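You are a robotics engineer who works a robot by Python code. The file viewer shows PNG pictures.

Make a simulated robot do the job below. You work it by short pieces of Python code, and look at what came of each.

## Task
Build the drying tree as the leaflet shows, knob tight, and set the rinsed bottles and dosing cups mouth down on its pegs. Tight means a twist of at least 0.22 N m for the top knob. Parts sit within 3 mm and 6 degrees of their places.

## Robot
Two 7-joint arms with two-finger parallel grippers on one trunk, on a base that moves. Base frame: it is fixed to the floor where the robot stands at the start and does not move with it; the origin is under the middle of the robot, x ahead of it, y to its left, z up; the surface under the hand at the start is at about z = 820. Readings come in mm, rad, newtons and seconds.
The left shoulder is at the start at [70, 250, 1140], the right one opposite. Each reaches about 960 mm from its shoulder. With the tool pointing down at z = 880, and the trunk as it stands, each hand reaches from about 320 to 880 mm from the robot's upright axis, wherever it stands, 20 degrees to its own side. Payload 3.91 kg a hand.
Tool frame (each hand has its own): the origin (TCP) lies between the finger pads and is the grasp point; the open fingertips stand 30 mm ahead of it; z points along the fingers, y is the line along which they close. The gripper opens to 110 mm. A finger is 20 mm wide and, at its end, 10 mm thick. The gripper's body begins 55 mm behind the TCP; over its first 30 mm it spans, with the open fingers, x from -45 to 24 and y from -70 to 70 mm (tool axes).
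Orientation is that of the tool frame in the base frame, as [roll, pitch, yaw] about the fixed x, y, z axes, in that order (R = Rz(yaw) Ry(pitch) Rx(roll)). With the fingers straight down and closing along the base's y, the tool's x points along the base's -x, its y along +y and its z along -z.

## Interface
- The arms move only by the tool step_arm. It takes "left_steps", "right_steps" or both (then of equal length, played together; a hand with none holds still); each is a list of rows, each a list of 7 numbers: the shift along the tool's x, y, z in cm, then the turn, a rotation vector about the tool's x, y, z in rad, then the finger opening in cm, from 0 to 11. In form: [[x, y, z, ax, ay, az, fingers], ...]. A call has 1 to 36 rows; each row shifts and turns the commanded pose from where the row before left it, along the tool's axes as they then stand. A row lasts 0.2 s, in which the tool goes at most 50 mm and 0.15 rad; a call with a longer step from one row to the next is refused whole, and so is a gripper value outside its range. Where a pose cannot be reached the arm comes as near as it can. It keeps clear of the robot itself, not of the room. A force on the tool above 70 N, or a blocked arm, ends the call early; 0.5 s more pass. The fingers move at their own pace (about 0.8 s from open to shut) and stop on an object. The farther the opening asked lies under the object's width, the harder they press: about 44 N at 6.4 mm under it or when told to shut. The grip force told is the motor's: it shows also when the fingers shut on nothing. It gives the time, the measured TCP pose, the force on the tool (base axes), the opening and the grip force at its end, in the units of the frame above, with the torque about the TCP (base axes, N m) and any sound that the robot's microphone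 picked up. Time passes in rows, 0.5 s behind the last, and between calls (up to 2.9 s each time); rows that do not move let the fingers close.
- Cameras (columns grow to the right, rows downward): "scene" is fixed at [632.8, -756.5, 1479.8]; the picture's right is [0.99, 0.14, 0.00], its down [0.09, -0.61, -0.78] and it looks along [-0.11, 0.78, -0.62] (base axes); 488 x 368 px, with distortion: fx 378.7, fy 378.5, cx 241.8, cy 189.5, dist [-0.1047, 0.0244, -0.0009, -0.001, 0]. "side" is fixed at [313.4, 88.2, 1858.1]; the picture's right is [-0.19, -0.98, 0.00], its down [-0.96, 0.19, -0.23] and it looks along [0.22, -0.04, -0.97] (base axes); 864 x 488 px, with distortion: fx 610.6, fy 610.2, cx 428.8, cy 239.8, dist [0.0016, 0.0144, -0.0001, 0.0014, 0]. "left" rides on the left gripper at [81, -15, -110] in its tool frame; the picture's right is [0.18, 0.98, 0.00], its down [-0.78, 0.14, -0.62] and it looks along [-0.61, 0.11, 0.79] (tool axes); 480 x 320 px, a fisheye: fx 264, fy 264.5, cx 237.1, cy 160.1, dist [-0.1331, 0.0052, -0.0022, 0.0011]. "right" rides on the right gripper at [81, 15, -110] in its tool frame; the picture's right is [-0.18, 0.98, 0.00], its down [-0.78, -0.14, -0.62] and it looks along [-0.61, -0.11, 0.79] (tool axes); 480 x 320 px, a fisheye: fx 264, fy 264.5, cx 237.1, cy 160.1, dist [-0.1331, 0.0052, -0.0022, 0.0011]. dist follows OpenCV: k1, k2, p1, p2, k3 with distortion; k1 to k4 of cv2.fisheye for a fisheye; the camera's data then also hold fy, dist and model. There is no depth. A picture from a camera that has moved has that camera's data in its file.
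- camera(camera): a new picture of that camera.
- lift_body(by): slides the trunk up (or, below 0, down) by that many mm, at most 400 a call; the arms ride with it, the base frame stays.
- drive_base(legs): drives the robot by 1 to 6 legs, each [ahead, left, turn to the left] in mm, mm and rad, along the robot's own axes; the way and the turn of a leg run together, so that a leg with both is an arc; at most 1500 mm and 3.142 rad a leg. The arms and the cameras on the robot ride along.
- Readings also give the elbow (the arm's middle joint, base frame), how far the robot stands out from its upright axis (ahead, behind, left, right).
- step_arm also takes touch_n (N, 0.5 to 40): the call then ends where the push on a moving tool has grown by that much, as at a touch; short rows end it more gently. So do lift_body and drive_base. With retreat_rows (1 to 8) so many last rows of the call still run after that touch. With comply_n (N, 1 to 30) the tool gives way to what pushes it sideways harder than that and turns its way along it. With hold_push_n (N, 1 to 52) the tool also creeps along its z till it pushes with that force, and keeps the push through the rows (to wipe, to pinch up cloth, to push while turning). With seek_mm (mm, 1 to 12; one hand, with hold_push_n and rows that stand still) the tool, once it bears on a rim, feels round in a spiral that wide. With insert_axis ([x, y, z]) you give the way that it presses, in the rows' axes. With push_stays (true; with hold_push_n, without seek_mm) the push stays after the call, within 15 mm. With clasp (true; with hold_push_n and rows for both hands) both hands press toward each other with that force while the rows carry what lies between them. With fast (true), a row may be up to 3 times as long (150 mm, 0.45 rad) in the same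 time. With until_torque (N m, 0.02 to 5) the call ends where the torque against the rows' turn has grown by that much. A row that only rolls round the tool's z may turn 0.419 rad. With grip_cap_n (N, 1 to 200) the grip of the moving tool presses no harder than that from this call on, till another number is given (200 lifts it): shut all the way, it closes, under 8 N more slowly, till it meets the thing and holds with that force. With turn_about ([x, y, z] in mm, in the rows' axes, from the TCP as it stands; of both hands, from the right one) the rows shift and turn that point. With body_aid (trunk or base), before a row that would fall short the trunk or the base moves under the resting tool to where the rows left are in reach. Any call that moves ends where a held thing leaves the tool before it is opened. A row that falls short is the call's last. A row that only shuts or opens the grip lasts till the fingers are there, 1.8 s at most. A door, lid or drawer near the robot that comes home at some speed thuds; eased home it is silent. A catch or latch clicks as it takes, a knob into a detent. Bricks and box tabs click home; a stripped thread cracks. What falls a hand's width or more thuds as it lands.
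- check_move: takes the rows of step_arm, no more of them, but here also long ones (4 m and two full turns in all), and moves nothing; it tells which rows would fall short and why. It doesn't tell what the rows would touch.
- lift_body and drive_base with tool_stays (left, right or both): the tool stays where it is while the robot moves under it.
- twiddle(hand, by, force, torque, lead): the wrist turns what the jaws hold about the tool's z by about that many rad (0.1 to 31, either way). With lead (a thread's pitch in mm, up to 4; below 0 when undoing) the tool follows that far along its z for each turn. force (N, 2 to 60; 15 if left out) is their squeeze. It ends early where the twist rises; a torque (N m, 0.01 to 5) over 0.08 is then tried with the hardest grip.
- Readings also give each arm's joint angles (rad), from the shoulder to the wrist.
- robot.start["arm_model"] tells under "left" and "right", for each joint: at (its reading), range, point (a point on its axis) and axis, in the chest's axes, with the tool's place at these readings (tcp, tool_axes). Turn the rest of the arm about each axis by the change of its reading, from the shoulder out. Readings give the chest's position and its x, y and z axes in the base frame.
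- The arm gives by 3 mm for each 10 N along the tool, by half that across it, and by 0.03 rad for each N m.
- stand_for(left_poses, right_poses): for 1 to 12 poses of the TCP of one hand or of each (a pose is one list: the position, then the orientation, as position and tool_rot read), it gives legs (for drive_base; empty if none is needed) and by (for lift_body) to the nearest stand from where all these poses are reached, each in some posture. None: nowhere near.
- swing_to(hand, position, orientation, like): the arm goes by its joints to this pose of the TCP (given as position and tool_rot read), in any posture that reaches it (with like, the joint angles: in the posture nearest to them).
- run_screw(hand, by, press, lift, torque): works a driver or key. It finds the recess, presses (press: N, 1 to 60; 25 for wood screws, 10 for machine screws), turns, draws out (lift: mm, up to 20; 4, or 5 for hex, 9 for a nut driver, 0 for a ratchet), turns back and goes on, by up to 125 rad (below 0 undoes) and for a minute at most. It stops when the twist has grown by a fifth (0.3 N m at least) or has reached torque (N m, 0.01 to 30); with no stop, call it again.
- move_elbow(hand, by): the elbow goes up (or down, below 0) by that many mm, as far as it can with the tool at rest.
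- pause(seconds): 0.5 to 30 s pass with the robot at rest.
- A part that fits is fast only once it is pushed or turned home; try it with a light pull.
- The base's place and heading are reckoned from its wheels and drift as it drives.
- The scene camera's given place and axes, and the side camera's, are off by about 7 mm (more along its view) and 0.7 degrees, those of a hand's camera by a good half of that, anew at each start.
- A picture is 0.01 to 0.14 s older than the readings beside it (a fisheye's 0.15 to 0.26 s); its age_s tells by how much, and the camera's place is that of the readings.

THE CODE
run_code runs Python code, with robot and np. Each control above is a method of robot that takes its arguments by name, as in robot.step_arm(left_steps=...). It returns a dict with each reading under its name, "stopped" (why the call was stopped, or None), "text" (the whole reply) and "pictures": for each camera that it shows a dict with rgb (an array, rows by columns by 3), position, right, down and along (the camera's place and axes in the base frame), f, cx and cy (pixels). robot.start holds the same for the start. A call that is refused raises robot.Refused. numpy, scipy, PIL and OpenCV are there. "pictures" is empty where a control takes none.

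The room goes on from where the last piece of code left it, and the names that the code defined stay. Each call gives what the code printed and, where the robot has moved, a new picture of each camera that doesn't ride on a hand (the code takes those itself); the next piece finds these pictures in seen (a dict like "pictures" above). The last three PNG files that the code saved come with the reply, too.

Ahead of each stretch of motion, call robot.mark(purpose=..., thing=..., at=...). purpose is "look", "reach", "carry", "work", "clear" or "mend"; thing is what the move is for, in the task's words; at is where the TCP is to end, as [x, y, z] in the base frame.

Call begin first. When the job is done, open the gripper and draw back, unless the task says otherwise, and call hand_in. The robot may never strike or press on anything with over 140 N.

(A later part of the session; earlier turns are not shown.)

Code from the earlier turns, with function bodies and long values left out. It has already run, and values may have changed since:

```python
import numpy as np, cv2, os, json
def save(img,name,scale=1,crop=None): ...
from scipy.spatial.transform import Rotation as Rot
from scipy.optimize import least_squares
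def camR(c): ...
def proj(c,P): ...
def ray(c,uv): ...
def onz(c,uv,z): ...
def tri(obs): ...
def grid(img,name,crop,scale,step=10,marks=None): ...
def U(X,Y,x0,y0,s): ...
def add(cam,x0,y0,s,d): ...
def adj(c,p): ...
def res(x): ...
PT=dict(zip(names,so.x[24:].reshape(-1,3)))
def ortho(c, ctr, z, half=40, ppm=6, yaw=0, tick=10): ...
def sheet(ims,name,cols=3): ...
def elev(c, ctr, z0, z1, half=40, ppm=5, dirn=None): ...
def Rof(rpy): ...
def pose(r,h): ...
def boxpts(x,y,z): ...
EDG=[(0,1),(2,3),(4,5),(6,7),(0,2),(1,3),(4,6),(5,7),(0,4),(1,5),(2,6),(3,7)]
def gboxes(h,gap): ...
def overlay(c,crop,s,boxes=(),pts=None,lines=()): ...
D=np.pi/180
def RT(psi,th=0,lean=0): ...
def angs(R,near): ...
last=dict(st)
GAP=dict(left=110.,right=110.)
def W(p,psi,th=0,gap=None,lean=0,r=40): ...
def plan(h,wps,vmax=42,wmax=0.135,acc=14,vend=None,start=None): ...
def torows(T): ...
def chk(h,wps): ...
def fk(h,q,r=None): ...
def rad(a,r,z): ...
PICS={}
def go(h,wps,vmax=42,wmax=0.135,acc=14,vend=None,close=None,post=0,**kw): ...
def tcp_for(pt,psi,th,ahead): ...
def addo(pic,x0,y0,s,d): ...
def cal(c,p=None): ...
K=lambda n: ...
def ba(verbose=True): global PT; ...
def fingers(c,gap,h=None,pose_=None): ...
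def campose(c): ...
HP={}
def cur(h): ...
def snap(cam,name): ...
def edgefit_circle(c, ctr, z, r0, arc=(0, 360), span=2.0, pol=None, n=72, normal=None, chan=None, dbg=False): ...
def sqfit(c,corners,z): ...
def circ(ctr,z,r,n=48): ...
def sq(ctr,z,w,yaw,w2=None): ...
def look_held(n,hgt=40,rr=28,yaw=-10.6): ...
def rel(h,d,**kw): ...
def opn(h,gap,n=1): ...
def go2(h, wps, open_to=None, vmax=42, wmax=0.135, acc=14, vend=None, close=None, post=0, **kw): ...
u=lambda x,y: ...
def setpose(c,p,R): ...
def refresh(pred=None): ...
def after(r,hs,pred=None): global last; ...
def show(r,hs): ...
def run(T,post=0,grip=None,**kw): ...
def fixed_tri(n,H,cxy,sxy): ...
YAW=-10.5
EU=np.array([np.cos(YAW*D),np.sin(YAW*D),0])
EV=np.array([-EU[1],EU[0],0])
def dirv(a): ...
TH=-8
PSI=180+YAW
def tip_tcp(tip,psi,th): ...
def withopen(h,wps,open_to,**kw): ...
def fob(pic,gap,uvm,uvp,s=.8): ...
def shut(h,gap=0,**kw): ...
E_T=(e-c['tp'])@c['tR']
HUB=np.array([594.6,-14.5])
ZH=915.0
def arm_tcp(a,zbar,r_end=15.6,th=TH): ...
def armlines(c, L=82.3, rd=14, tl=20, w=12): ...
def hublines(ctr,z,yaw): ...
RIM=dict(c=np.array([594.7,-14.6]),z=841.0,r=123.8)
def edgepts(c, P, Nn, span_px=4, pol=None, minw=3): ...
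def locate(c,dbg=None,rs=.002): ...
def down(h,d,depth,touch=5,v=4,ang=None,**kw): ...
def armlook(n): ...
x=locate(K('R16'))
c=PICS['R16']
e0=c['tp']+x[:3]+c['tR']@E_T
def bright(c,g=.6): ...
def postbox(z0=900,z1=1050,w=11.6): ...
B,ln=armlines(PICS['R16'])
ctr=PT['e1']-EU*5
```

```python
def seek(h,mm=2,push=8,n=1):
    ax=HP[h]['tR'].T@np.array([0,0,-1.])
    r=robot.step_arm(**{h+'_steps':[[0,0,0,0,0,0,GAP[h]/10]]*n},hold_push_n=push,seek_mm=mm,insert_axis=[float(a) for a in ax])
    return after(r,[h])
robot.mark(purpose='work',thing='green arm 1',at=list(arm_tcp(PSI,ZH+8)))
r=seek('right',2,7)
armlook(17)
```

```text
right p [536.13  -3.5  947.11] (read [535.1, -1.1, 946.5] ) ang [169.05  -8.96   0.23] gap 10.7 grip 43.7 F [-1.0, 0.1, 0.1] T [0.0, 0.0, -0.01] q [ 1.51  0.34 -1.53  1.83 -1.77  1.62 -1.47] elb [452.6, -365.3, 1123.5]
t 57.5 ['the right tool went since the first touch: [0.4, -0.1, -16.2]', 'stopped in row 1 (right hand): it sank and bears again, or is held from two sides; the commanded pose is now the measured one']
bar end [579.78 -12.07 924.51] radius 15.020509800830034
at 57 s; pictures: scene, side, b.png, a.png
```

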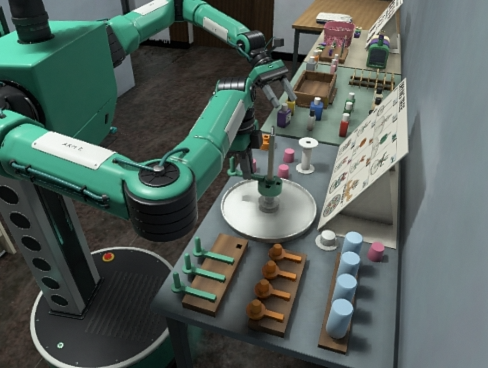

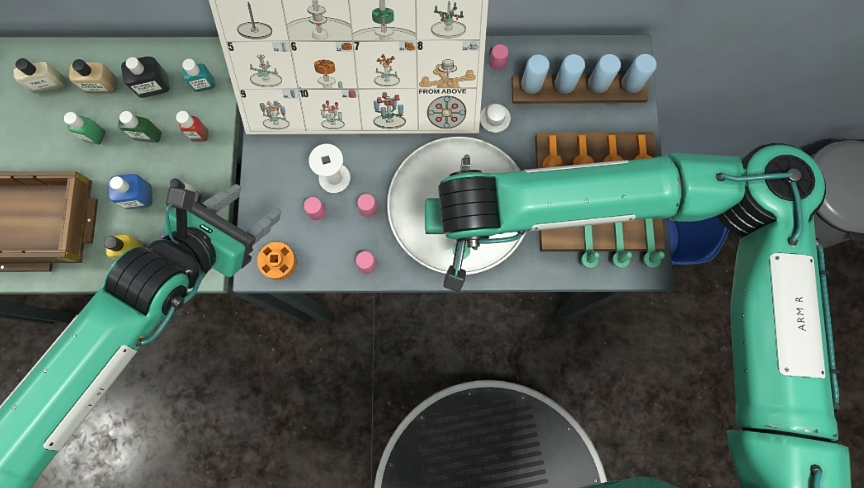

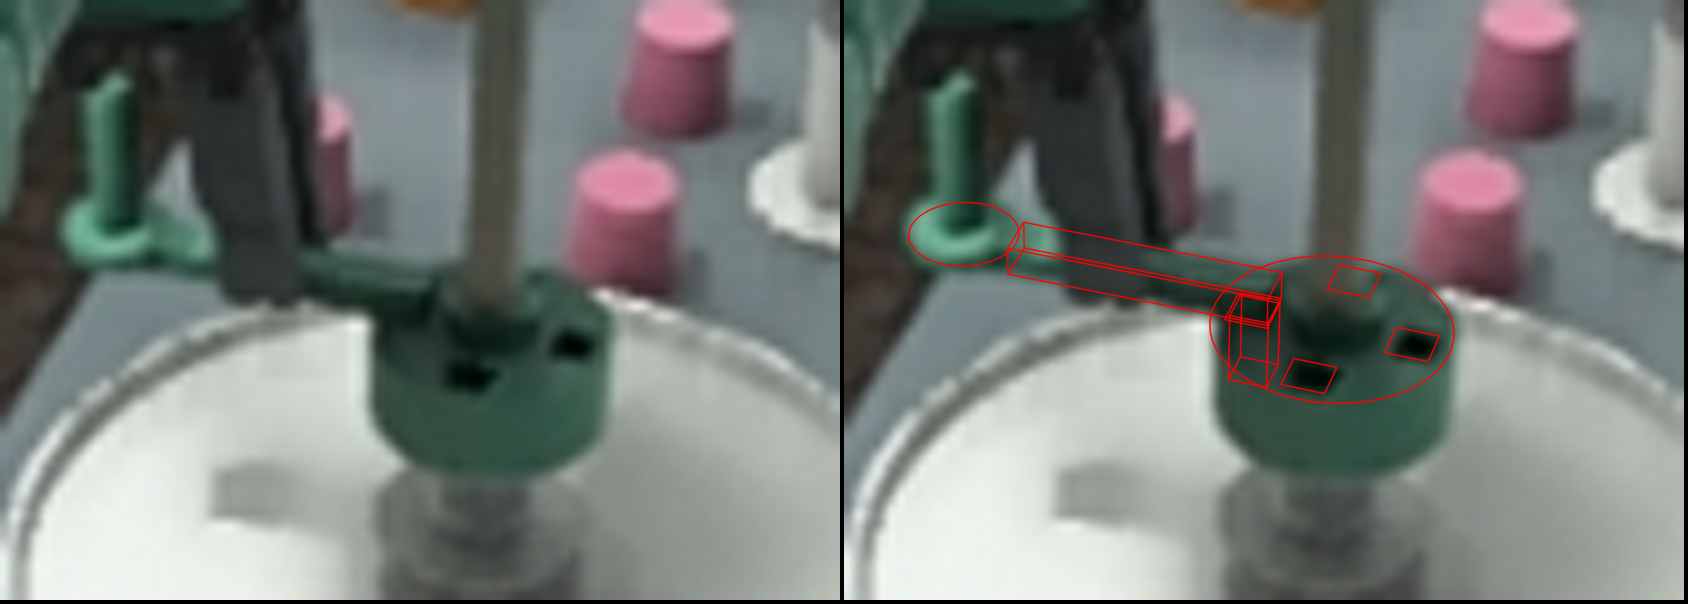

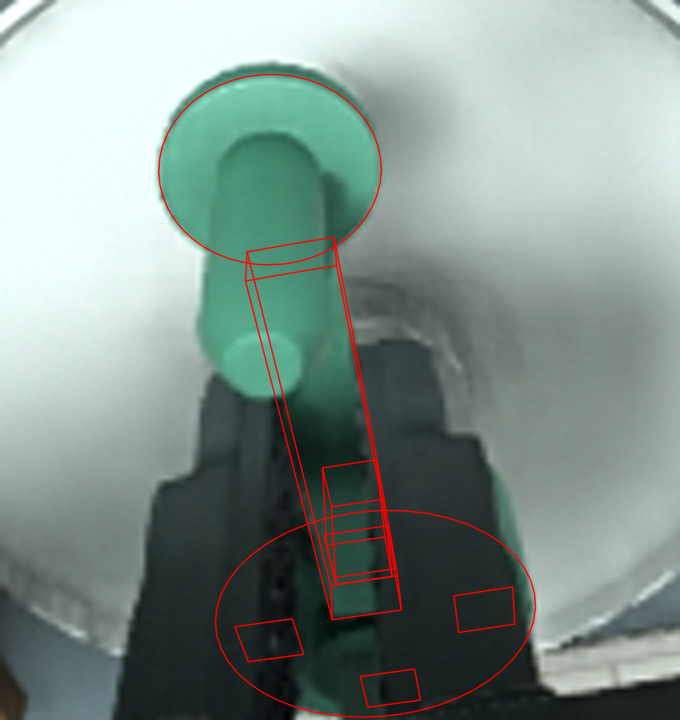

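```python
x=locate(K('R17')); c=PICS['R17']; e0=c['tp']+x[:3]+c['tR']@E_T; print('seated bar end',e0)
def disc_T(c,guess,z,r,psi=PSI):
    m,rr,er,n=edgefit_circle(c,guess,z,r,arc=(psi+40,psi+120),span=2.5); m2=edgefit_circle(c,guess,z,r,arc=(psi-120,psi-40),span=2.5)
    return m,rr,m2
def fit_fixed_r(c,guess,z,r,arcs,span=3):
    m=np.array(guess[:2],float)
    for sp in (span*2,3):
        a=np.concatenate([np.linspace(a0,a1,30) for a0,a1 in arcs])*D; Nn=np.c_[np.cos(a),np.sin(a),0*a]
        Es=[];ns=[];oks=[]
        for k in range(len(arcs)):
            N1=Nn[30*k:30*k+30]; E,n,ok,_=edgepts(c,np.r_[m,z]+N1*r,N1,sp); Es.append(E);ns.append(n);oks.append(ok)
        E=np.vstack(Es);n=np.vstack(ns);ok=np.concatenate(oks)
        so=least_squares(lambda x:((proj(c,np.r_[x,z]+Nn[ok]*r)-E[ok])*n[ok]).sum(1),m,loss='cauchy',f_scale=.4); m=so.x
    return np.r_[m,z],np.median(np.abs(so.fun)),ok.sum()
ARCS=lambda p:[(p+60,p+135),(p-135,p-60)]
d14=fit_fixed_r(K('R14'),PT['d1'],848,14,ARCS(PSI)); print(d14); c=PICS['R14']; DT0=(d14[0]-c['tp'])@c['tR']; ET0=E_T.copy(); print(DT0,ET0)
def arm_grasp(i):
    e=PT['e1']+(PT['e4']-PT['e1'])*(i-1)/3; tip=e-EU*40; tip[2]=843.8; return tip_tcp(tip,PSI,TH)
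c=cur('right'); g=arm_grasp(2)
robot.mark(purpose='reach',thing='green arm 2',at=list(g))
r=go2('right',[W(c[:3]+[0,0,55],PSI,TH,27,r=35),W(g+[0,0,95],PSI,TH,27,r=55),W(g,PSI,TH,27)],open_to=27,vend=6)
snap('right','R18'); snap('scene','C18'); snap('side','S18')
print(fit_fixed_r(K('R18'),PT['d2'],848,14,ARCS(PSI)),PT['d2'])
sheet([overlay(K('R18'),(170,20,330,180),4),overlay(K('C18'),(220,150,295,210),10),overlay(K('S18'),(430,170,490,265),7)],'a.png',3)
```

```text
locate [-0.02  1.1   0.72] [0.07 0.06 0.  ] n 123 med 0.14117895703350122
seated bar end [579.76 -10.96 925.23]
(array([ 466.19, -159.75,  848.  ]), np.float64(0.1948644297607494), np.int64(60))
[41.03 -0.48 20.58] [-40.42   0.    29.25]
rows 14
right p [ 493.86 -215.76  872.29] (read [493.8, -213.8, 872.1] ) ang [169.57  -8.     0.04] gap 26.7 grip 0.1 F [-0.4, -0.2, 0.5] T [0.0, 0.01, 0.02] q [ 1.35  0.91 -1.57  2.14 -1.92  1.48 -1.71] elb [323.1, -551.4, 1089.1]
t 60.9 []
 err [ 0.17  0.56 -1.22  0.07 -0.    0.04]
(array([ 456.24, -209.53,  848.  ]), np.float64(0.8002009686773666), np.int64(59)) [ 456.11 -209.16  847.39]
at 61 s; pictures: scene, side
```

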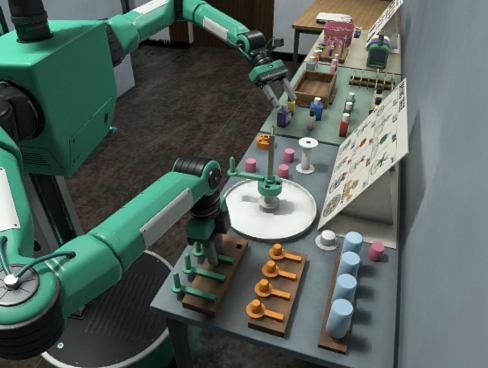

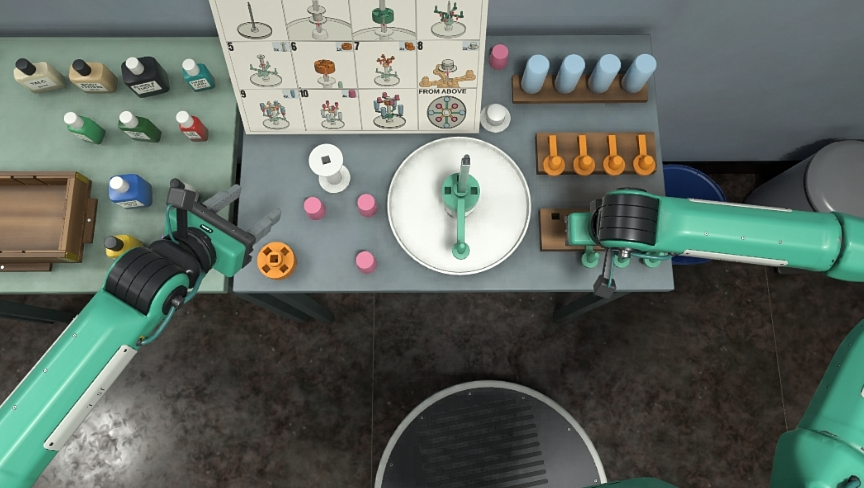

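```python
sheet([overlay(K('R18'),(170,20,330,180),4),overlay(K('C18'),(220,150,295,210),10),overlay(K('S18'),(430,170,490,265),7)],'v18.png',3)
```

```text
at 61 s; pictures: none, as the robot has not moved
```

View /workdir/runs/start0/v18.png

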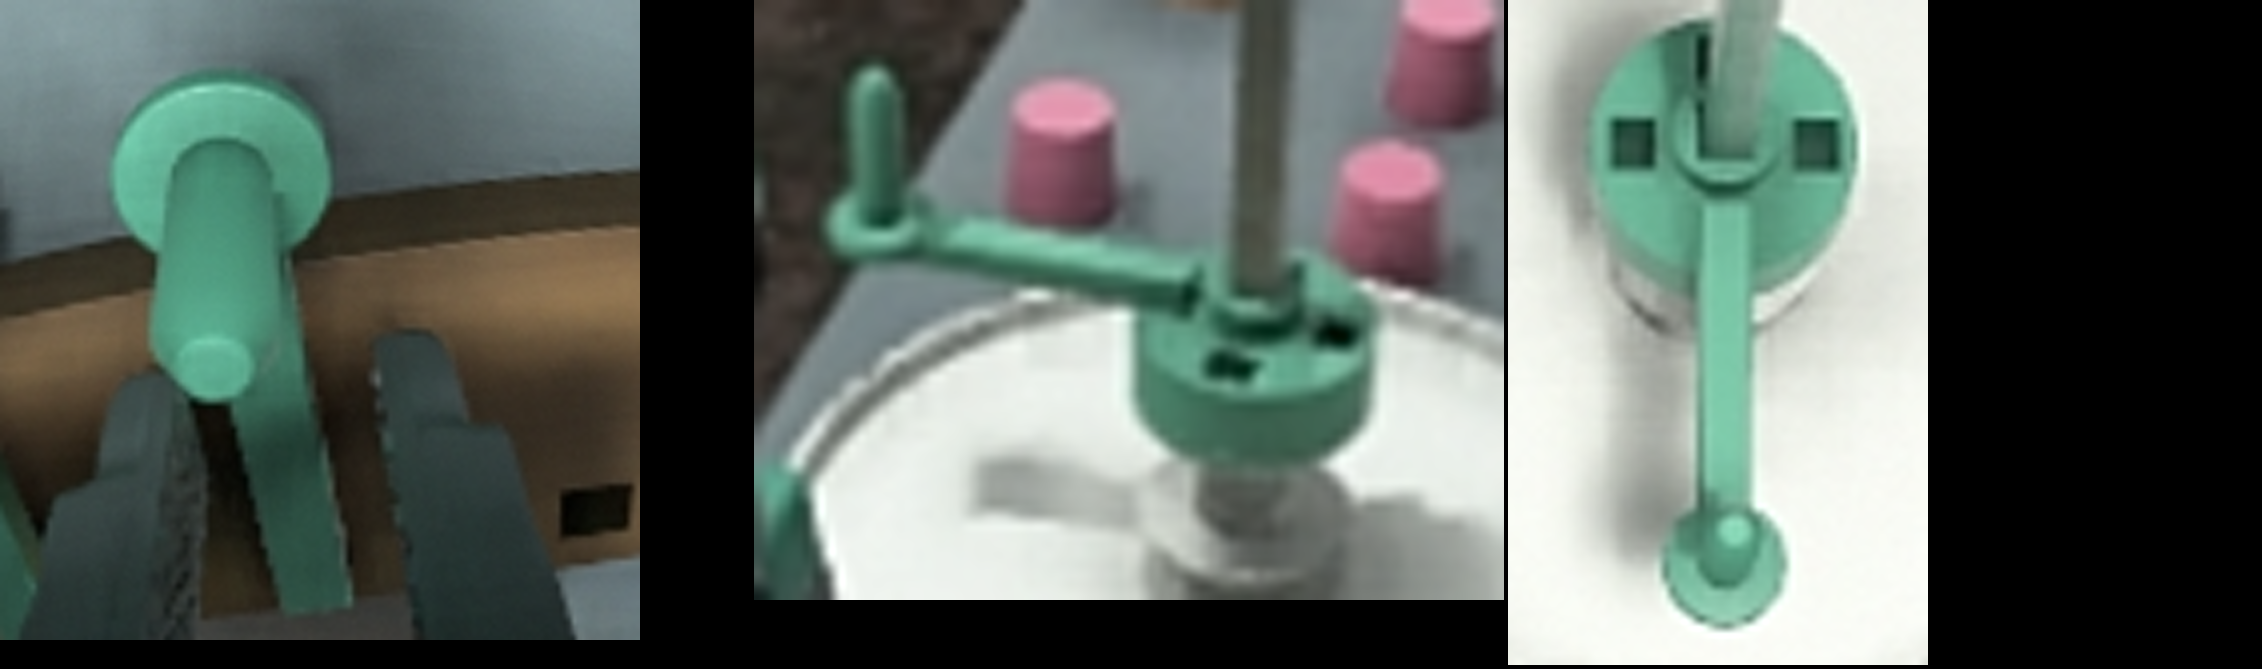

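```python
print('peg1',tri([(K('C18'),U(121,75,220,150,10)),(K('S18'),U(227,529,430,170,7))]))
ZH=914.3; HUB=np.array([594.8,-14.3])
def grip_arm(n,i):
    global E_T
    shut('right',0); assert 8<last['right_finger_gap']<14
    c=snap('right','R%d'%n); gs=PT['d1']+(PT['d4']-PT['d1'])*(i-1)/3
    d=fit_fixed_r(K('R%d'%n),gs,848,14,ARCS(PSI)); DT=(d[0]-c['tp'])@c['tR']; print('disc',d,DT-DT0)
    E_T=ET0+(DT-DT0); E_T[1]=0
grip_arm(19,2)
a=PSI-90; p0=cur('right')[:3]; tg=arm_tcp(a,ZH+10+21,15.4); ZT=1035
pol=lambda az,r,z:np.r_[HUB,z]+dirv(az)*r
robot.mark(purpose='carry',thing='green arm 2',at=list(arm_tcp(a,ZH+10)))
wp=[W(p0+[0,0,30],PSI,TH,r=1),W(np.r_[p0[:2],ZT],PSI,TH,r=70),W(pol(180,95,ZT),150,TH,r=50),W(pol(125,85,ZT),108,TH,r=40),W(np.r_[tg[:2],ZT-5]+dirv(a)*6,a,TH,r=35),W(tg,a,TH)]
print(chk('right',wp)['text'])
r=go('right',wp,acc=10,vend=6)
def armlines(c,L=82.3,rd=14,tl=16,w=11.5):
    Rb=c['tR']@RT(0,TH).T; e0=c['tp']+c['tR']@E_T
    B=[e0+boxpts((0,L-rd),(-w/2,w/2),(-10,0))@Rb.T, e0+boxpts((0,10),(-5,5),(-10-tl,-10))@Rb.T]
    return B,[e0+circ((L,0),-2.7,rd)@Rb.T]
def armoff(n,a):
    c=snap('right','R%d'%n); x=locate(K('R%d'%n)); e0=c['tp']+x[:3]+Rot.from_rotvec(x[3:]).as_matrix()@c['tR']@E_T
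    d=np.r_[HUB,ZH+10]+dirv(a)*15.4-e0; print('to go',d,'radial',d@dirv(a),'tang',d@dirv(a+90)); return d
def armlook(n):
    snap('right','R%d'%n); snap('scene','C%d'%n); snap('side','S%d'%n); c=PICS['R%d'%n]
    e0=c['tp']+c['tR']@E_T; print('bar end',e0,'radius',np.linalg.norm(e0[:2]-HUB))
    B,ln=armlines(c); ln+=hublines(HUB,ZH,YAW); u=proj(K('C%d'%n),e0)[0].astype(int); cr=(u[0]-30,u[1]-28,u[0]+30,u[1]+32)
    sheet([overlay(bright(K('C%d'%n),.7),cr,10,boxes=B,lines=ln),overlay(bright(K('R%d'%n),.6),(195,105,315,205),6,boxes=B[:1]+[postbox(924)],lines=ln[:2])],'a.png',2)
armlook(20); d=armoff(20,a)
```

```text
peg1 (array([496.72,   5.85, 963.64]), [array([-0.2,  0. ]), array([-0.1, -0.3])])
right p [ 493.88 -216.12  872.32] (read [492.9, -214.6, 871.4] ) ang [169.53  -8.02   0.1 ] gap 10.7 grip 43.7 F [-0.2, -2.7, 0.0] T [-0.07, -0.01, -0.12] q [ 1.35  0.91 -1.57  2.14 -1.92  1.48 -1.7 ] elb [326.0, -549.7, 1091.0]
t 61.4 []
disc (array([ 457.55, -208.95,  848.  ]), np.float64(0.18451492044981427), np.int64(60)) [-0.96  0.96 -1.66]
every row is in reach
rows 23
right p [605.02  46.57 966.46] (read [603.9, 48.7, 965.8] ) ang [79.66 -8.1   0.01] gap 10.7 grip 44.5 F [0.1, 0.4, -0.4] T [0.01, 0.04, 0.01] q [ 1.63  0.11 -1.61  1.36 -1.53  1.69 -0.14] elb [467.7, -272.2, 1164.5]
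t 66.5 []
 err [-0.76  1.65 -0.4   0.16 -0.1   0.01]
bar end [596.96   2.44 944.98] radius 16.877793767211873
locate [-0.83  0.06  0.94] [-0.01 -0.18 -0.  ] n 118 med 0.184547701098447
to go [  1.41  -1.65 -21.61] radial -1.362121279478069 tang -1.6872707042574682
at 66 s; pictures: scene, side, a.png
```

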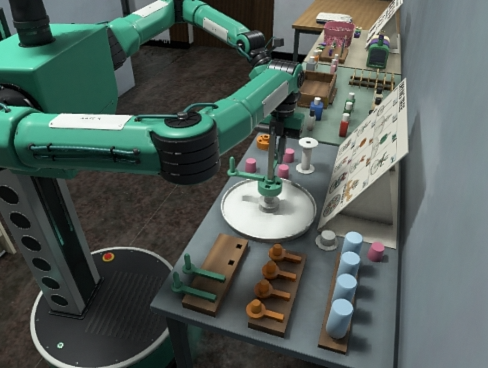

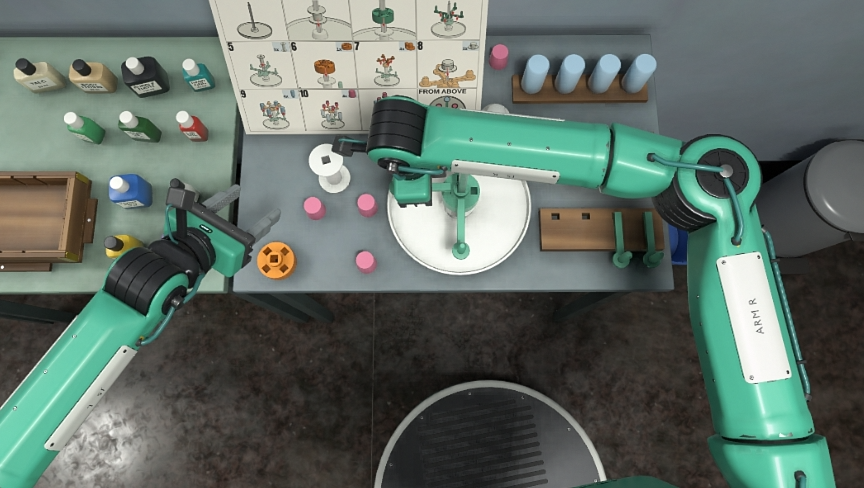

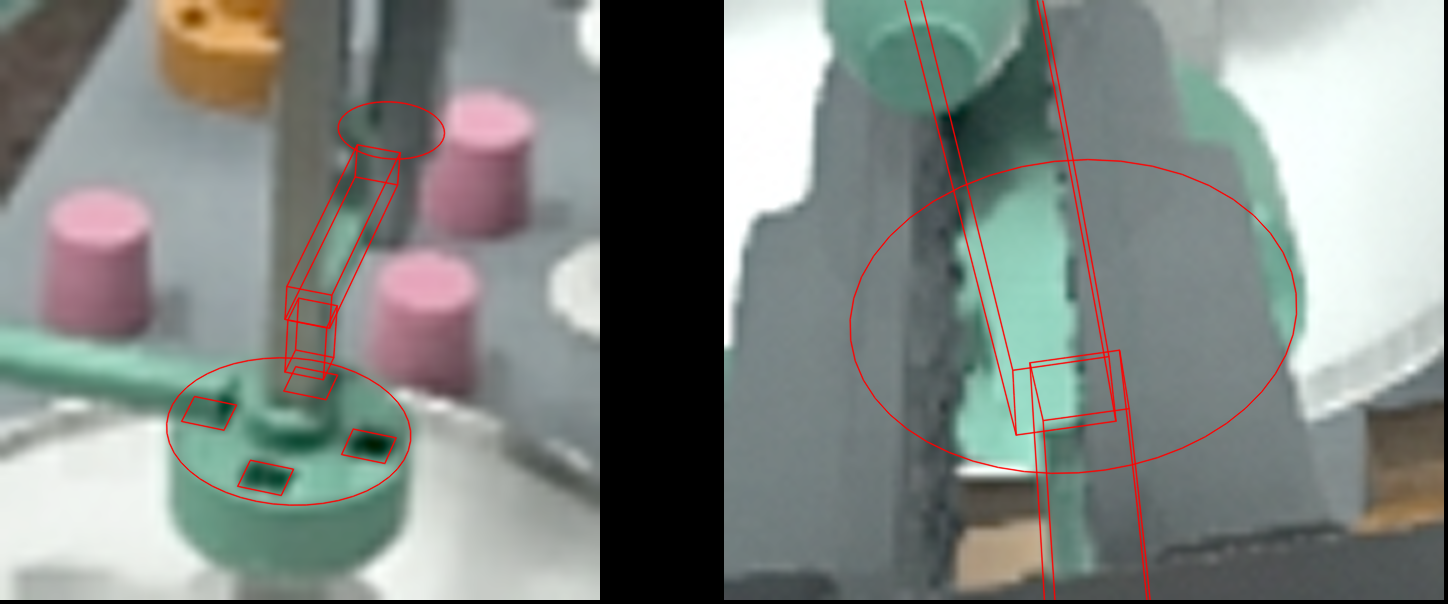

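```python
def insert(a,d,n,thing,zseat=None,touch=7):
    zseat=zseat or ZH+10
    z0=cur('right')[2]; need=-d[2]
    r=down('right',d[:2],need+3,touch=touch,v=3,ang=(a,TH,0))
    left=need-(z0-cur('right')[2]); print('left to seat',left)
    if left>2.5:
        robot.mark(purpose='work',thing=thing,at=list(cur('right')[:3]-[0,0,left]))
        seek('right',2,7); print('left to seat',need-(z0-cur('right')[2]))
    armlook(n); armoff(n,a)
insert(a,d+[.25,0,0],21,'green arm 2')
```

```text
rows 9
right p [607.4   44.62 962.73] (read [605.5, 45.1, 961.8] ) ang [79.2  -7.72  0.19] gap 10.7 grip 43.7 F [0.5, 1.2, 0.3] T [-0.03, -0.01, -0.03] q [ 1.62  0.12 -1.61  1.36 -1.53  1.68 -0.14] elb [472.0, -276.4, 1160.6]
t 68.0 ["stopped in row 5 (right hand): the force on the tool changed by as much as was asked; the commanded pose now lies on the row's line, as far along as the tool got"]
 err [ 0.72 -0.3  20.87 -0.3   0.28  0.19]
left to seat 17.873818891177848
right p [605.99  45.17 944.35] (read [607.1, 45.4, 944.3] ) ang [78.49 -9.41 -0.7 ] gap 10.7 grip 44.4 F [-0.3, 1.7, 7.2] T [-0.18, 0.11, -0.06] q [ 1.61  0.1  -1.63  1.35 -1.56  1.68 -0.13] elb [470.1, -269.3, 1152.3]
t 86.3 ['the right tool went since the first touch: [0.6, 0.5, -1.1]']
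left to seat -0.508193952042916
bar end [597.27   0.67 923.9 ] radius 15.177505556708557
locate [-0.3   0.19  1.09] [ 0.13 -0.51 -0.  ] n 97 med 0.18036588883868776
to go [ 0.45 -0.07 -0.51] radial 0.01274403071633085 tang -0.45132979419244673
at 86 s; pictures: scene, side, a.png
```

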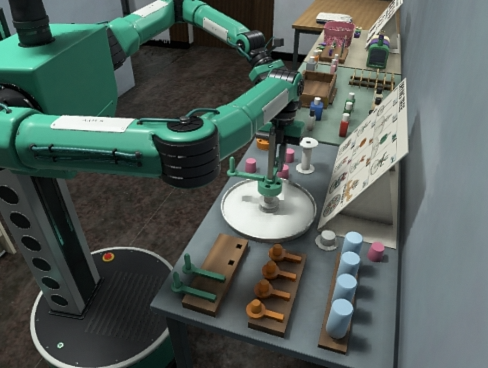

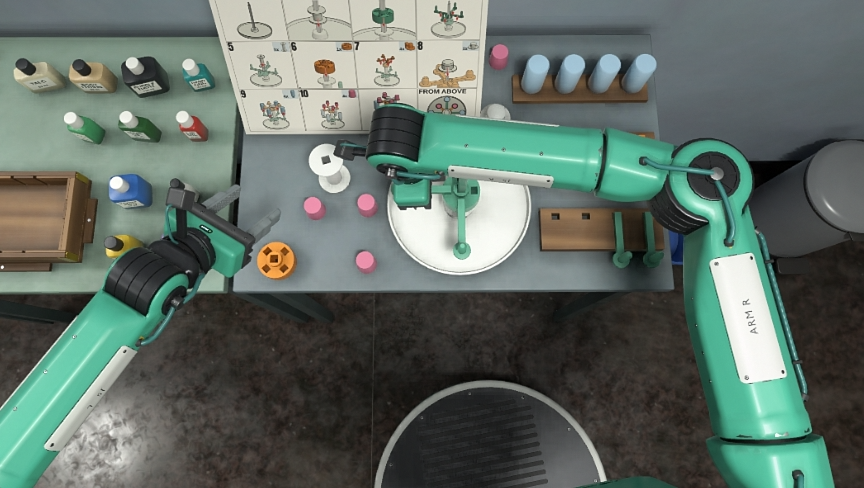

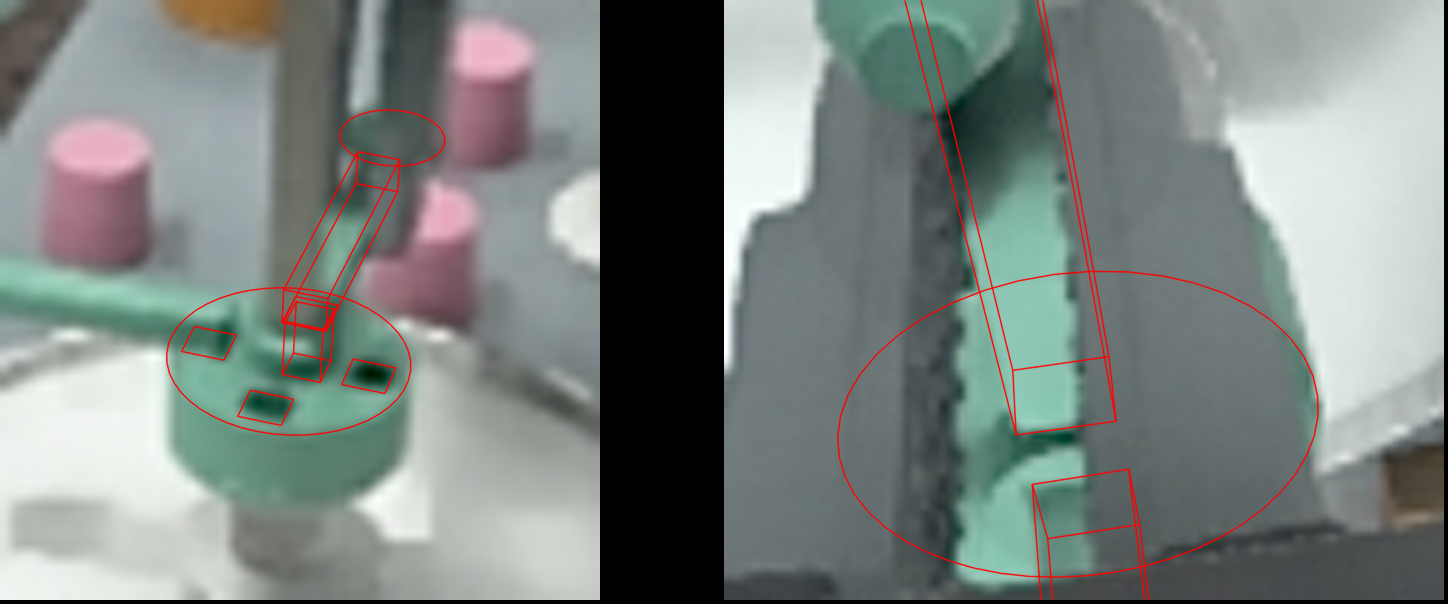

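```python
c=cur('right'); g=arm_grasp(3)+[0,0,.3]
robot.mark(purpose='reach',thing='green arm 3',at=list(g))
wp=[W(np.r_[c[:2],ZT]+dirv(a)*8,a,TH,27,r=45),W(pol(150,75,ZT),115,TH,27,r=45),W(g+[0,0,125],PSI,TH,27,r=65),W(g,PSI,TH,27)]
r=go2('right',wp,open_to=27,vend=6)
snap('right','R22'); snap('scene','C22'); snap('side','S22')
sheet([overlay(K('R22'),(170,20,330,180),4),overlay(K('C22'),(220,135,300,210),8),overlay(K('S22'),(385,165,495,265),6)],'a.png',3)
print(edgefit_circle(K('S22'),RIM['c'],841,123.8,span=4,pol=-1,n=120))
```

```text
rows 22
right p [ 489.2  -267.33  871.75] (read [488.1, -268.9, 870.4] ) ang [169.79  -8.2   -0.54] gap 27.1 grip 0.8 F [0.1, -2.4, 9.9] T [-0.23, 0.14, -0.03] q [ 1.43  1.05 -1.63  2.17 -1.87  1.41 -1.82] elb [282.6, -588.6, 1105.3]
t 91.3 []
 err [ 4.91 -0.1  -2.06  0.29 -0.2  -0.54]
(array([594.65, -14.5 ]), np.float64(123.73662643958671), np.float64(0.18657643228331722), np.int64(120))
at 91 s; pictures: scene, side, a.png
```

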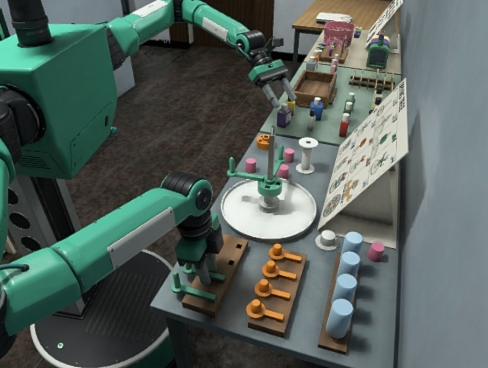

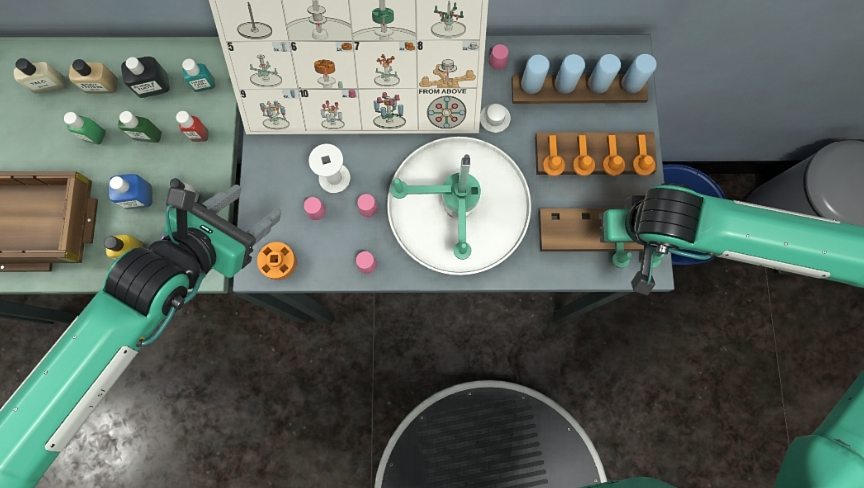

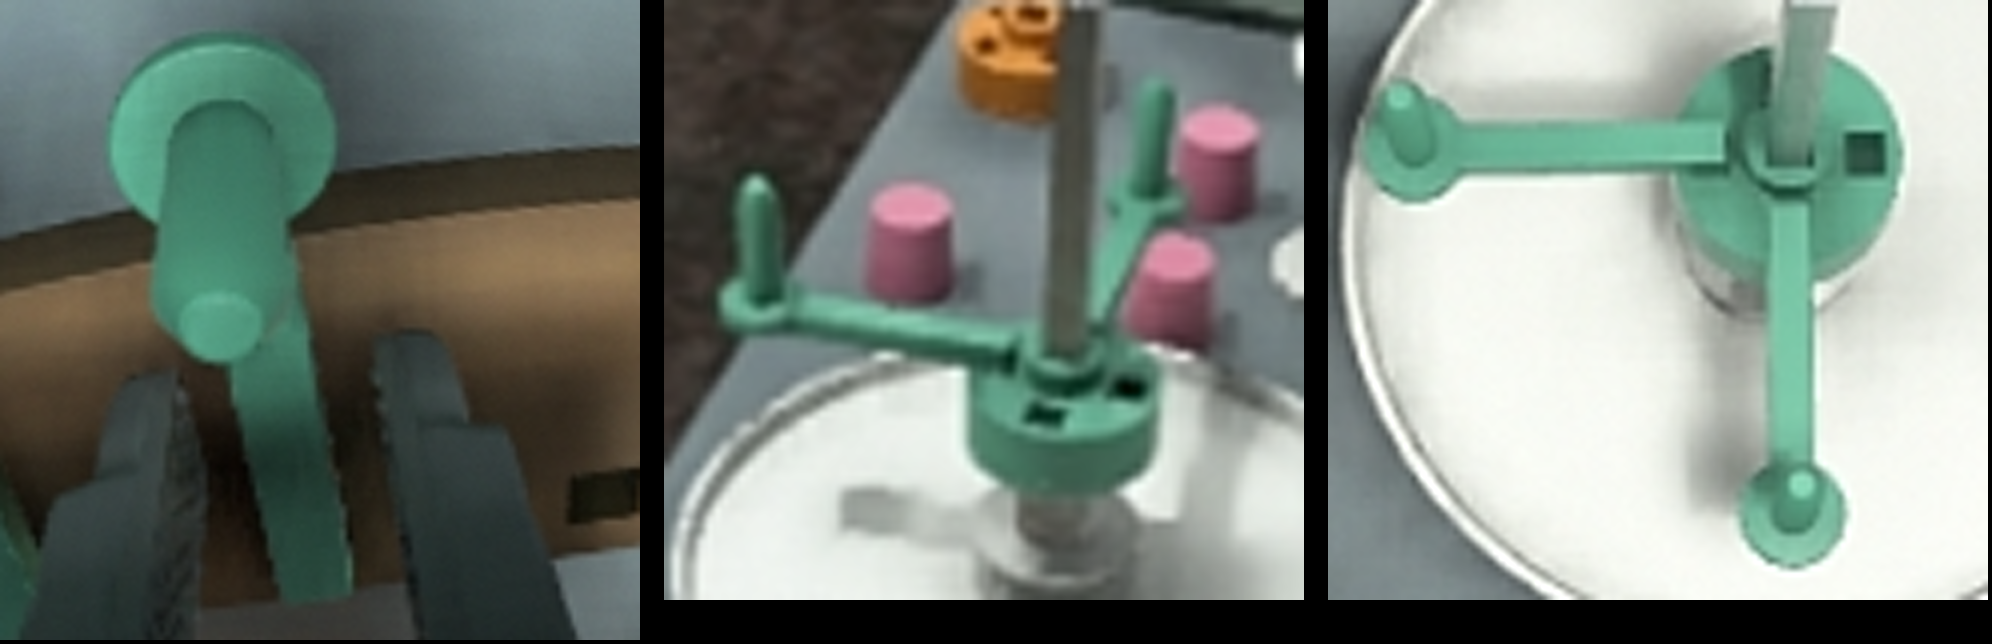

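```python
c=cur('right')
robot.mark(purpose='mend',thing='green arm 3',at=list(g))
T=np.array([c,c+[0,0,4.3,0,0,0,0],np.r_[c[:3]+[-4.3,0.8,4.3],PSI,TH,0,c[6]]])
rows=torows(T); r=robot.step_arm(right_steps=rows); after(r,['right'])
grip_arm(23,3)
a=PSI-180; p0=cur('right')[:3]; tg=arm_tcp(a,ZH+10+24,15.4)
robot.mark(purpose='carry',thing='green arm 3',at=list(arm_tcp(a,ZH+10)))
wp=[W(p0+[0,0,30],PSI,TH,r=1),W(np.r_[p0[:2],1000],PSI-15,TH,r=60),W((600,-175,ZT),50,TH,r=80),W(np.r_[tg[:2],ZT-10]+dirv(a)*8,a,TH,r=45),W(tg,a,TH)]
print(chk('right',wp)['text'])
T=plan('right',wp,acc=10,vend=6); print(len(T))
def gpts(h,gap):
    out=[]
    for b in gboxes(h,gap):
        for i,j in EDG: out.append(np.linspace(b[i],b[j],12))
    for z in (-110,-135,-160,-190,-225): out.append(circ((0,0),z,45,24))
    return np.vstack(out)
def clear_post(h,T,held=None,top=1070,ctr=None):
    m=1e9
    for t in T:
        P=t[:3]+(gpts(h,max(t[6],12)) if held is None else np.vstack([gpts(h,max(t[6],12)),held]))@RT(*t[3:6]).T
        dd=np.hypot(np.maximum(np.linalg.norm(P[:,:2]-HUB,axis=1)-8,0),np.maximum(P[:,2]-top,0)); m=min(m,dd.min())
    return m
print('post clearance',clear_post('right',T),[round(clear_post('right',[t])) for t in T])
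```

```text
right p [ 483.56 -266.94  871.34] (read [483.4, -267.2, 870.7] ) ang [169.48  -8.02  -0.14] gap 26.6 grip 0.1 F [1.4, 0.2, 1.8] T [-0.04, -0.06, 0.06] q [ 1.43  1.06 -1.63  2.18 -1.87  1.42 -1.8 ] elb [285.7, -591.5, 1105.0]
t 92.1 []
right p [ 483.4  -267.01  871.36] (read [483.1, -267.4, 870.7] ) ang [169.49  -7.99  -0.08] gap 10.5 grip 43.7 F [0.3, -0.4, 2.4] T [-0.06, 0.01, 0.03] q [ 1.43  1.05 -1.63  2.18 -1.87  1.42 -1.8 ] elb [285.7, -591.5, 1105.0]
t 92.7 []
disc (array([ 445.53, -260.17,  848.  ]), np.float64(0.30519098660577515), np.int64(60)) [ 0.33  0.27 -2.79]
every row is in reach
31
post clearance 14.631374054345539 [196, 196, 196, 197, 197, 191, 178, 167, 159, 152, 130, 111, 97, 90, 84, 82, 85, 92, 81, 60, 42, 31, 24, 17, 24, 28, 21, 18, 17, 15, 15]
at 93 s; pictures: scene, side
```

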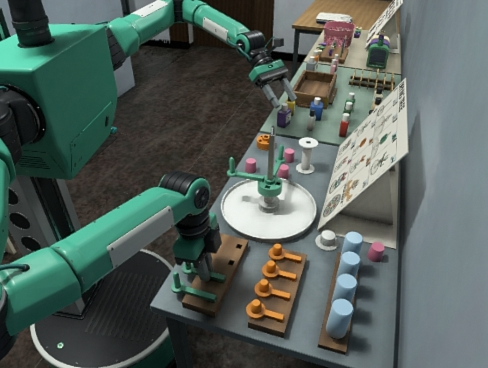

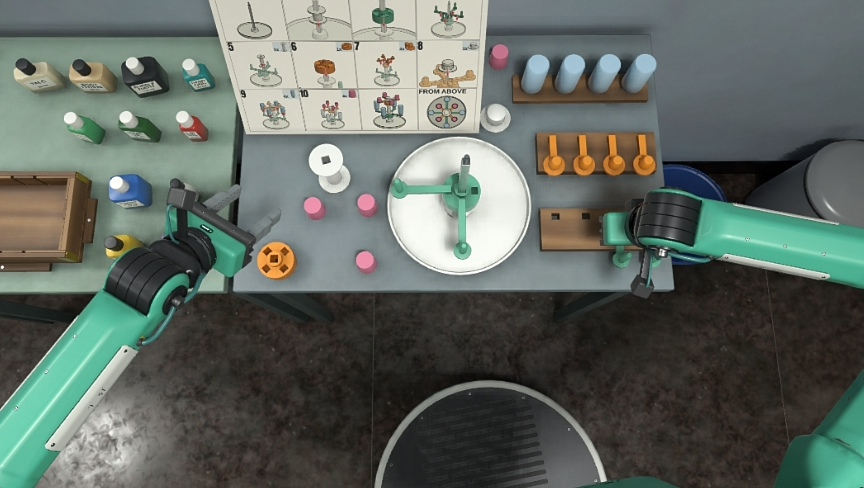

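```python
def heldpts(L=96):
    Rb=RT(0,TH).T
    return E_T+np.vstack([np.linspace([0,s*6,z],[L,s*6,z],20) for s in(1,-1) for z in (0,-10)]+[np.array([[0,5,-26],[0,-5,-26],[L-14,0,42]])])@Rb.T
def clear_held(T,L=96):
    return [round(float((np.linalg.norm((t[:3]+heldpts(L)@RT(*t[3:6]).T)[:,:2]-HUB,axis=1)-8).min())) for t in T]
print(clear_held(T)); assert min(clear_held(T))>4
r=run(dict(right=T))
armlook(24); d=armoff(24,a)
```

```text
[256, 256, 256, 258, 261, 255, 241, 225, 208, 192, 177, 163, 151, 139, 130, 120, 111, 104, 100, 97, 95, 93, 83, 65, 45, 26, 14, 11, 10, 9, 8]
rows 30
right p [652.57 -24.04 969.  ] (read [651.6, -24.5, 968.6] ) ang [-10.46  -7.96  -0.07] gap 10.5 grip 43.8 F [-0.7, 0.1, -0.8] T [0.01, -0.04, 0.0] q [ 1.65  0.26 -1.64  1.28 -1.36  1.59  1.2 ] elb [462.3, -333.7, 1168.2]
t 99.6 []
 err [-0.03  0.98  0.08  0.04  0.04 -0.07]
bar end [609.92 -16.2  948.35] radius 15.237124789386906
locate [-1.87  0.9   1.09] [-0.27 -0.26 -0.  ] n 136 med 0.17007988269349888
to go [  1.8   -1.71 -24.91] radial 2.086251361383203 tang -1.3559477378807683
at 100 s; pictures: scene, side, a.png
```

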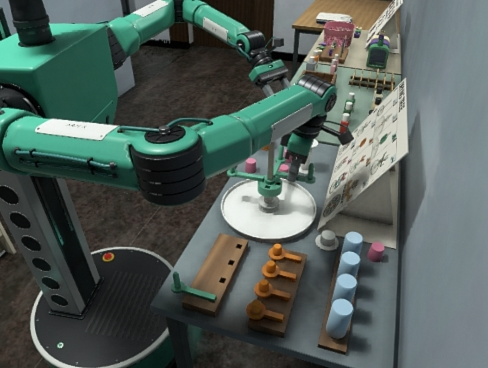

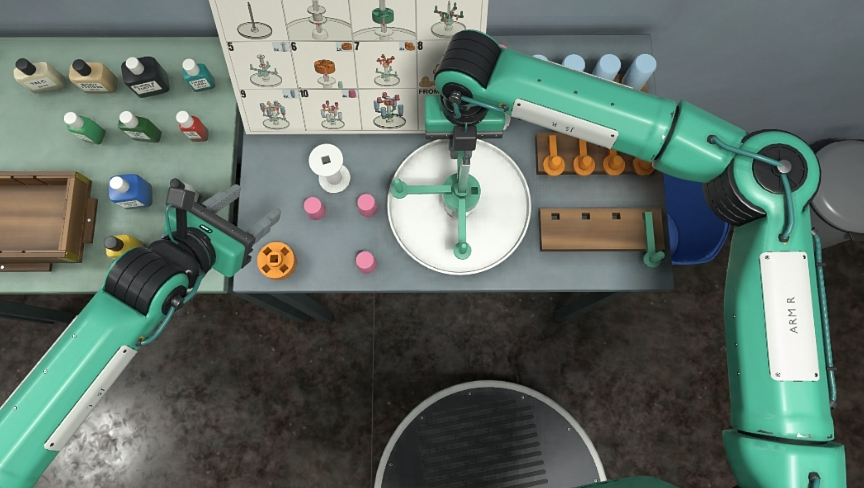

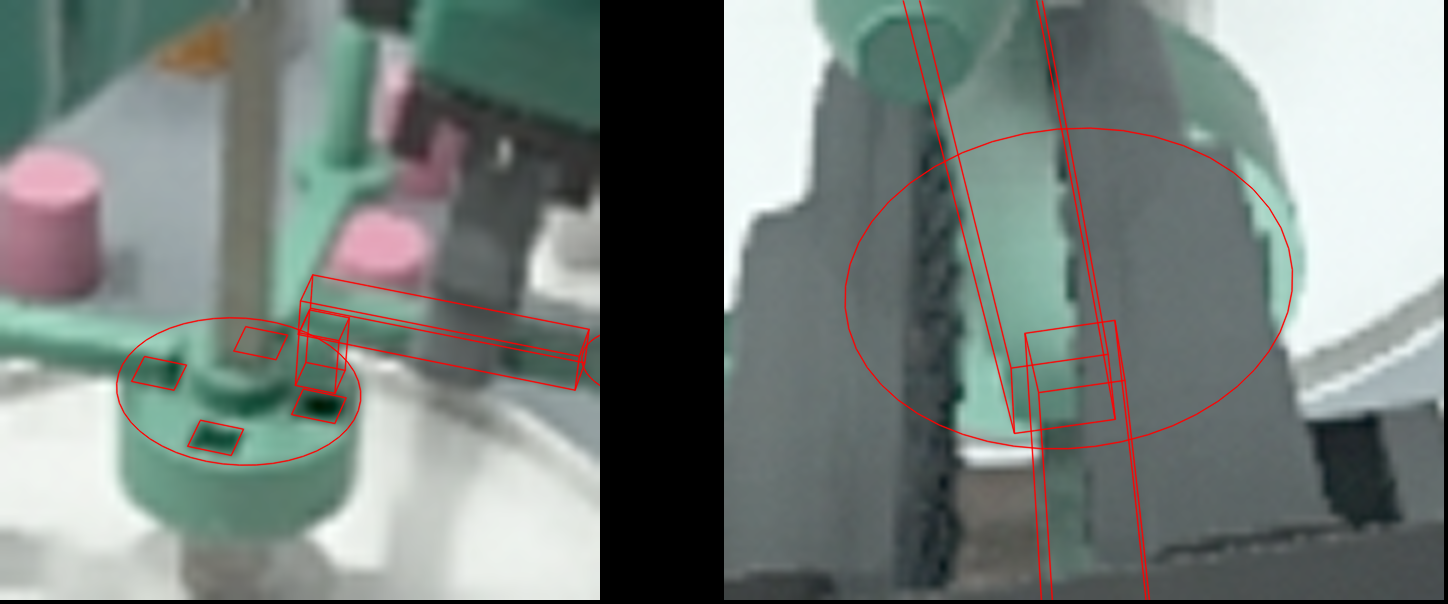

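```python
def insert2(a,d,touch=9,extra=2.5):
    c=cur('right'); need=-d[2]; t=np.r_[c[:3]+[d[0],d[1],0],a,TH,0,c[6]]
    zs=[1,2,3.5]+list(np.arange(6,need+extra,3))+[need+extra]
    T=np.array([c]+[t-[0,0,z,0,0,0,0] for z in zs])
    run(dict(right=T),touch_n=touch); left=need-(c[2]-cur('right')[2]); print('left to seat',left); return left
left=insert2(a,d+[.2,-.1,0])
armlook(25); d=armoff(25,a)
```

```text
rows 12
right p [654.71 -24.14 946.  ] (read [655.0, -24.7, 944.4] ) ang [-10.36  -8.9    0.19] gap 10.5 grip 43.7 F [-0.3, -0.3, 8.5] T [0.06, 0.28, 0.04] q [ 1.61  0.26 -1.65  1.26 -1.37  1.57  1.17] elb [461.7, -329.4, 1153.5]
t 102.4 []
 err [ 0.13  1.71  4.42  0.14 -0.9   0.19]
left to seat 1.9193828428542474
bar end [611.74 -16.2  926.07] radius 17.04447964045622
locate [-1.21 -1.21  0.29] [-0.29 -0.37  0.  ] n 127 med 0.054333094088168034
to go [-0.71  0.4  -1.73] radial -0.7743080252255417 tang 0.26393435759285644
at 102 s; pictures: scene, side, a.png
```

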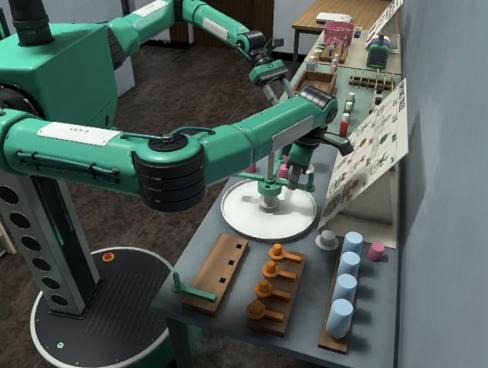

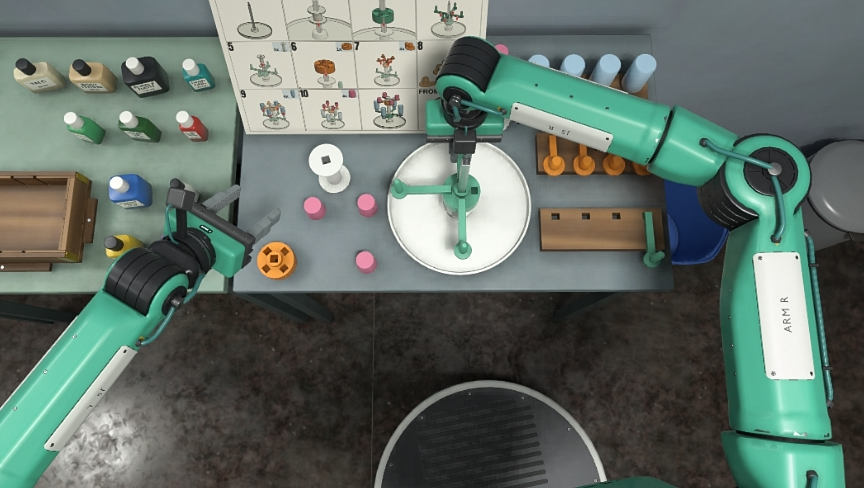

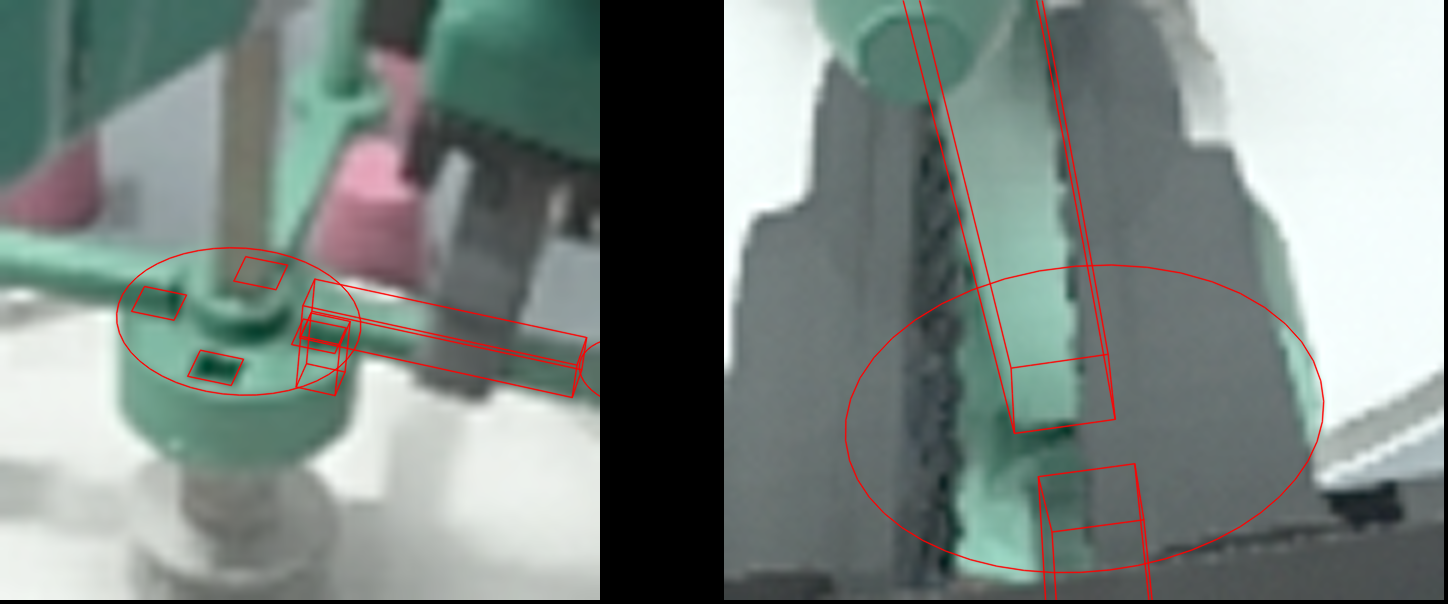

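```python
def rebase(h,t):
    # the hand is under load: plan from the commanded pose, which it takes once it lets go
    setpose(HP[h],np.array(t[:3]),RT(*t[3:6]))
c=cur('right'); rebase('right',[654.6,-25.0,942.3,a,TH,0]); c=cur('right')
g=arm_grasp(4)
robot.mark(purpose='reach',thing='green arm 4',at=list(g))
wp=[W(np.r_[c[:2],1010]+dirv(a)*10,a,TH,27,r=40),W((610,-185,1010),45,TH,27,r=80),W(g+[0,0,90],PSI,TH,27,r=55),W(g+[0,0,7],PSI,TH,27)]
T=withopen('right',wp,27,vend=6); print(len(T),clear_post('right',T)); assert clear_post('right',T)>10
r=run(dict(right=T))
snap('right','R26'); snap('scene','C26'); snap('side','S26')
sheet([overlay(K('R26'),(170,20,330,180),4),overlay(K('C26'),(220,135,320,210),6),overlay(K('S26'),(385,125,495,265),5)],'a.png',3)
print(fit_fixed_r(K('R26'),PT['d4'],848,14,ARCS(PSI)),PT['d4'])
```

```text
32 14.254959689568967
rows 31
right p [ 474.96 -319.72  880.08] (read [474.0, -320.0, 879.0] ) ang [169.5   -7.98  -0.04] gap 26.8 grip 0.1 F [0.3, -0.3, 0.5] T [0.02, 0.01, 0.02] q [ 1.52  1.2  -1.72  2.19 -1.83  1.37 -1.93] elb [234.7, -615.0, 1125.1]
t 109.8 []
 err [ 0.08 -1.57 -0.43 -0.    0.02 -0.04]
(array([ 436.14, -310.14,  848.  ]), np.float64(0.44402203448652305), np.int64(57)) [ 437.02 -311.79  847.98]
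at 110 s; pictures: scene, side, a.png
```

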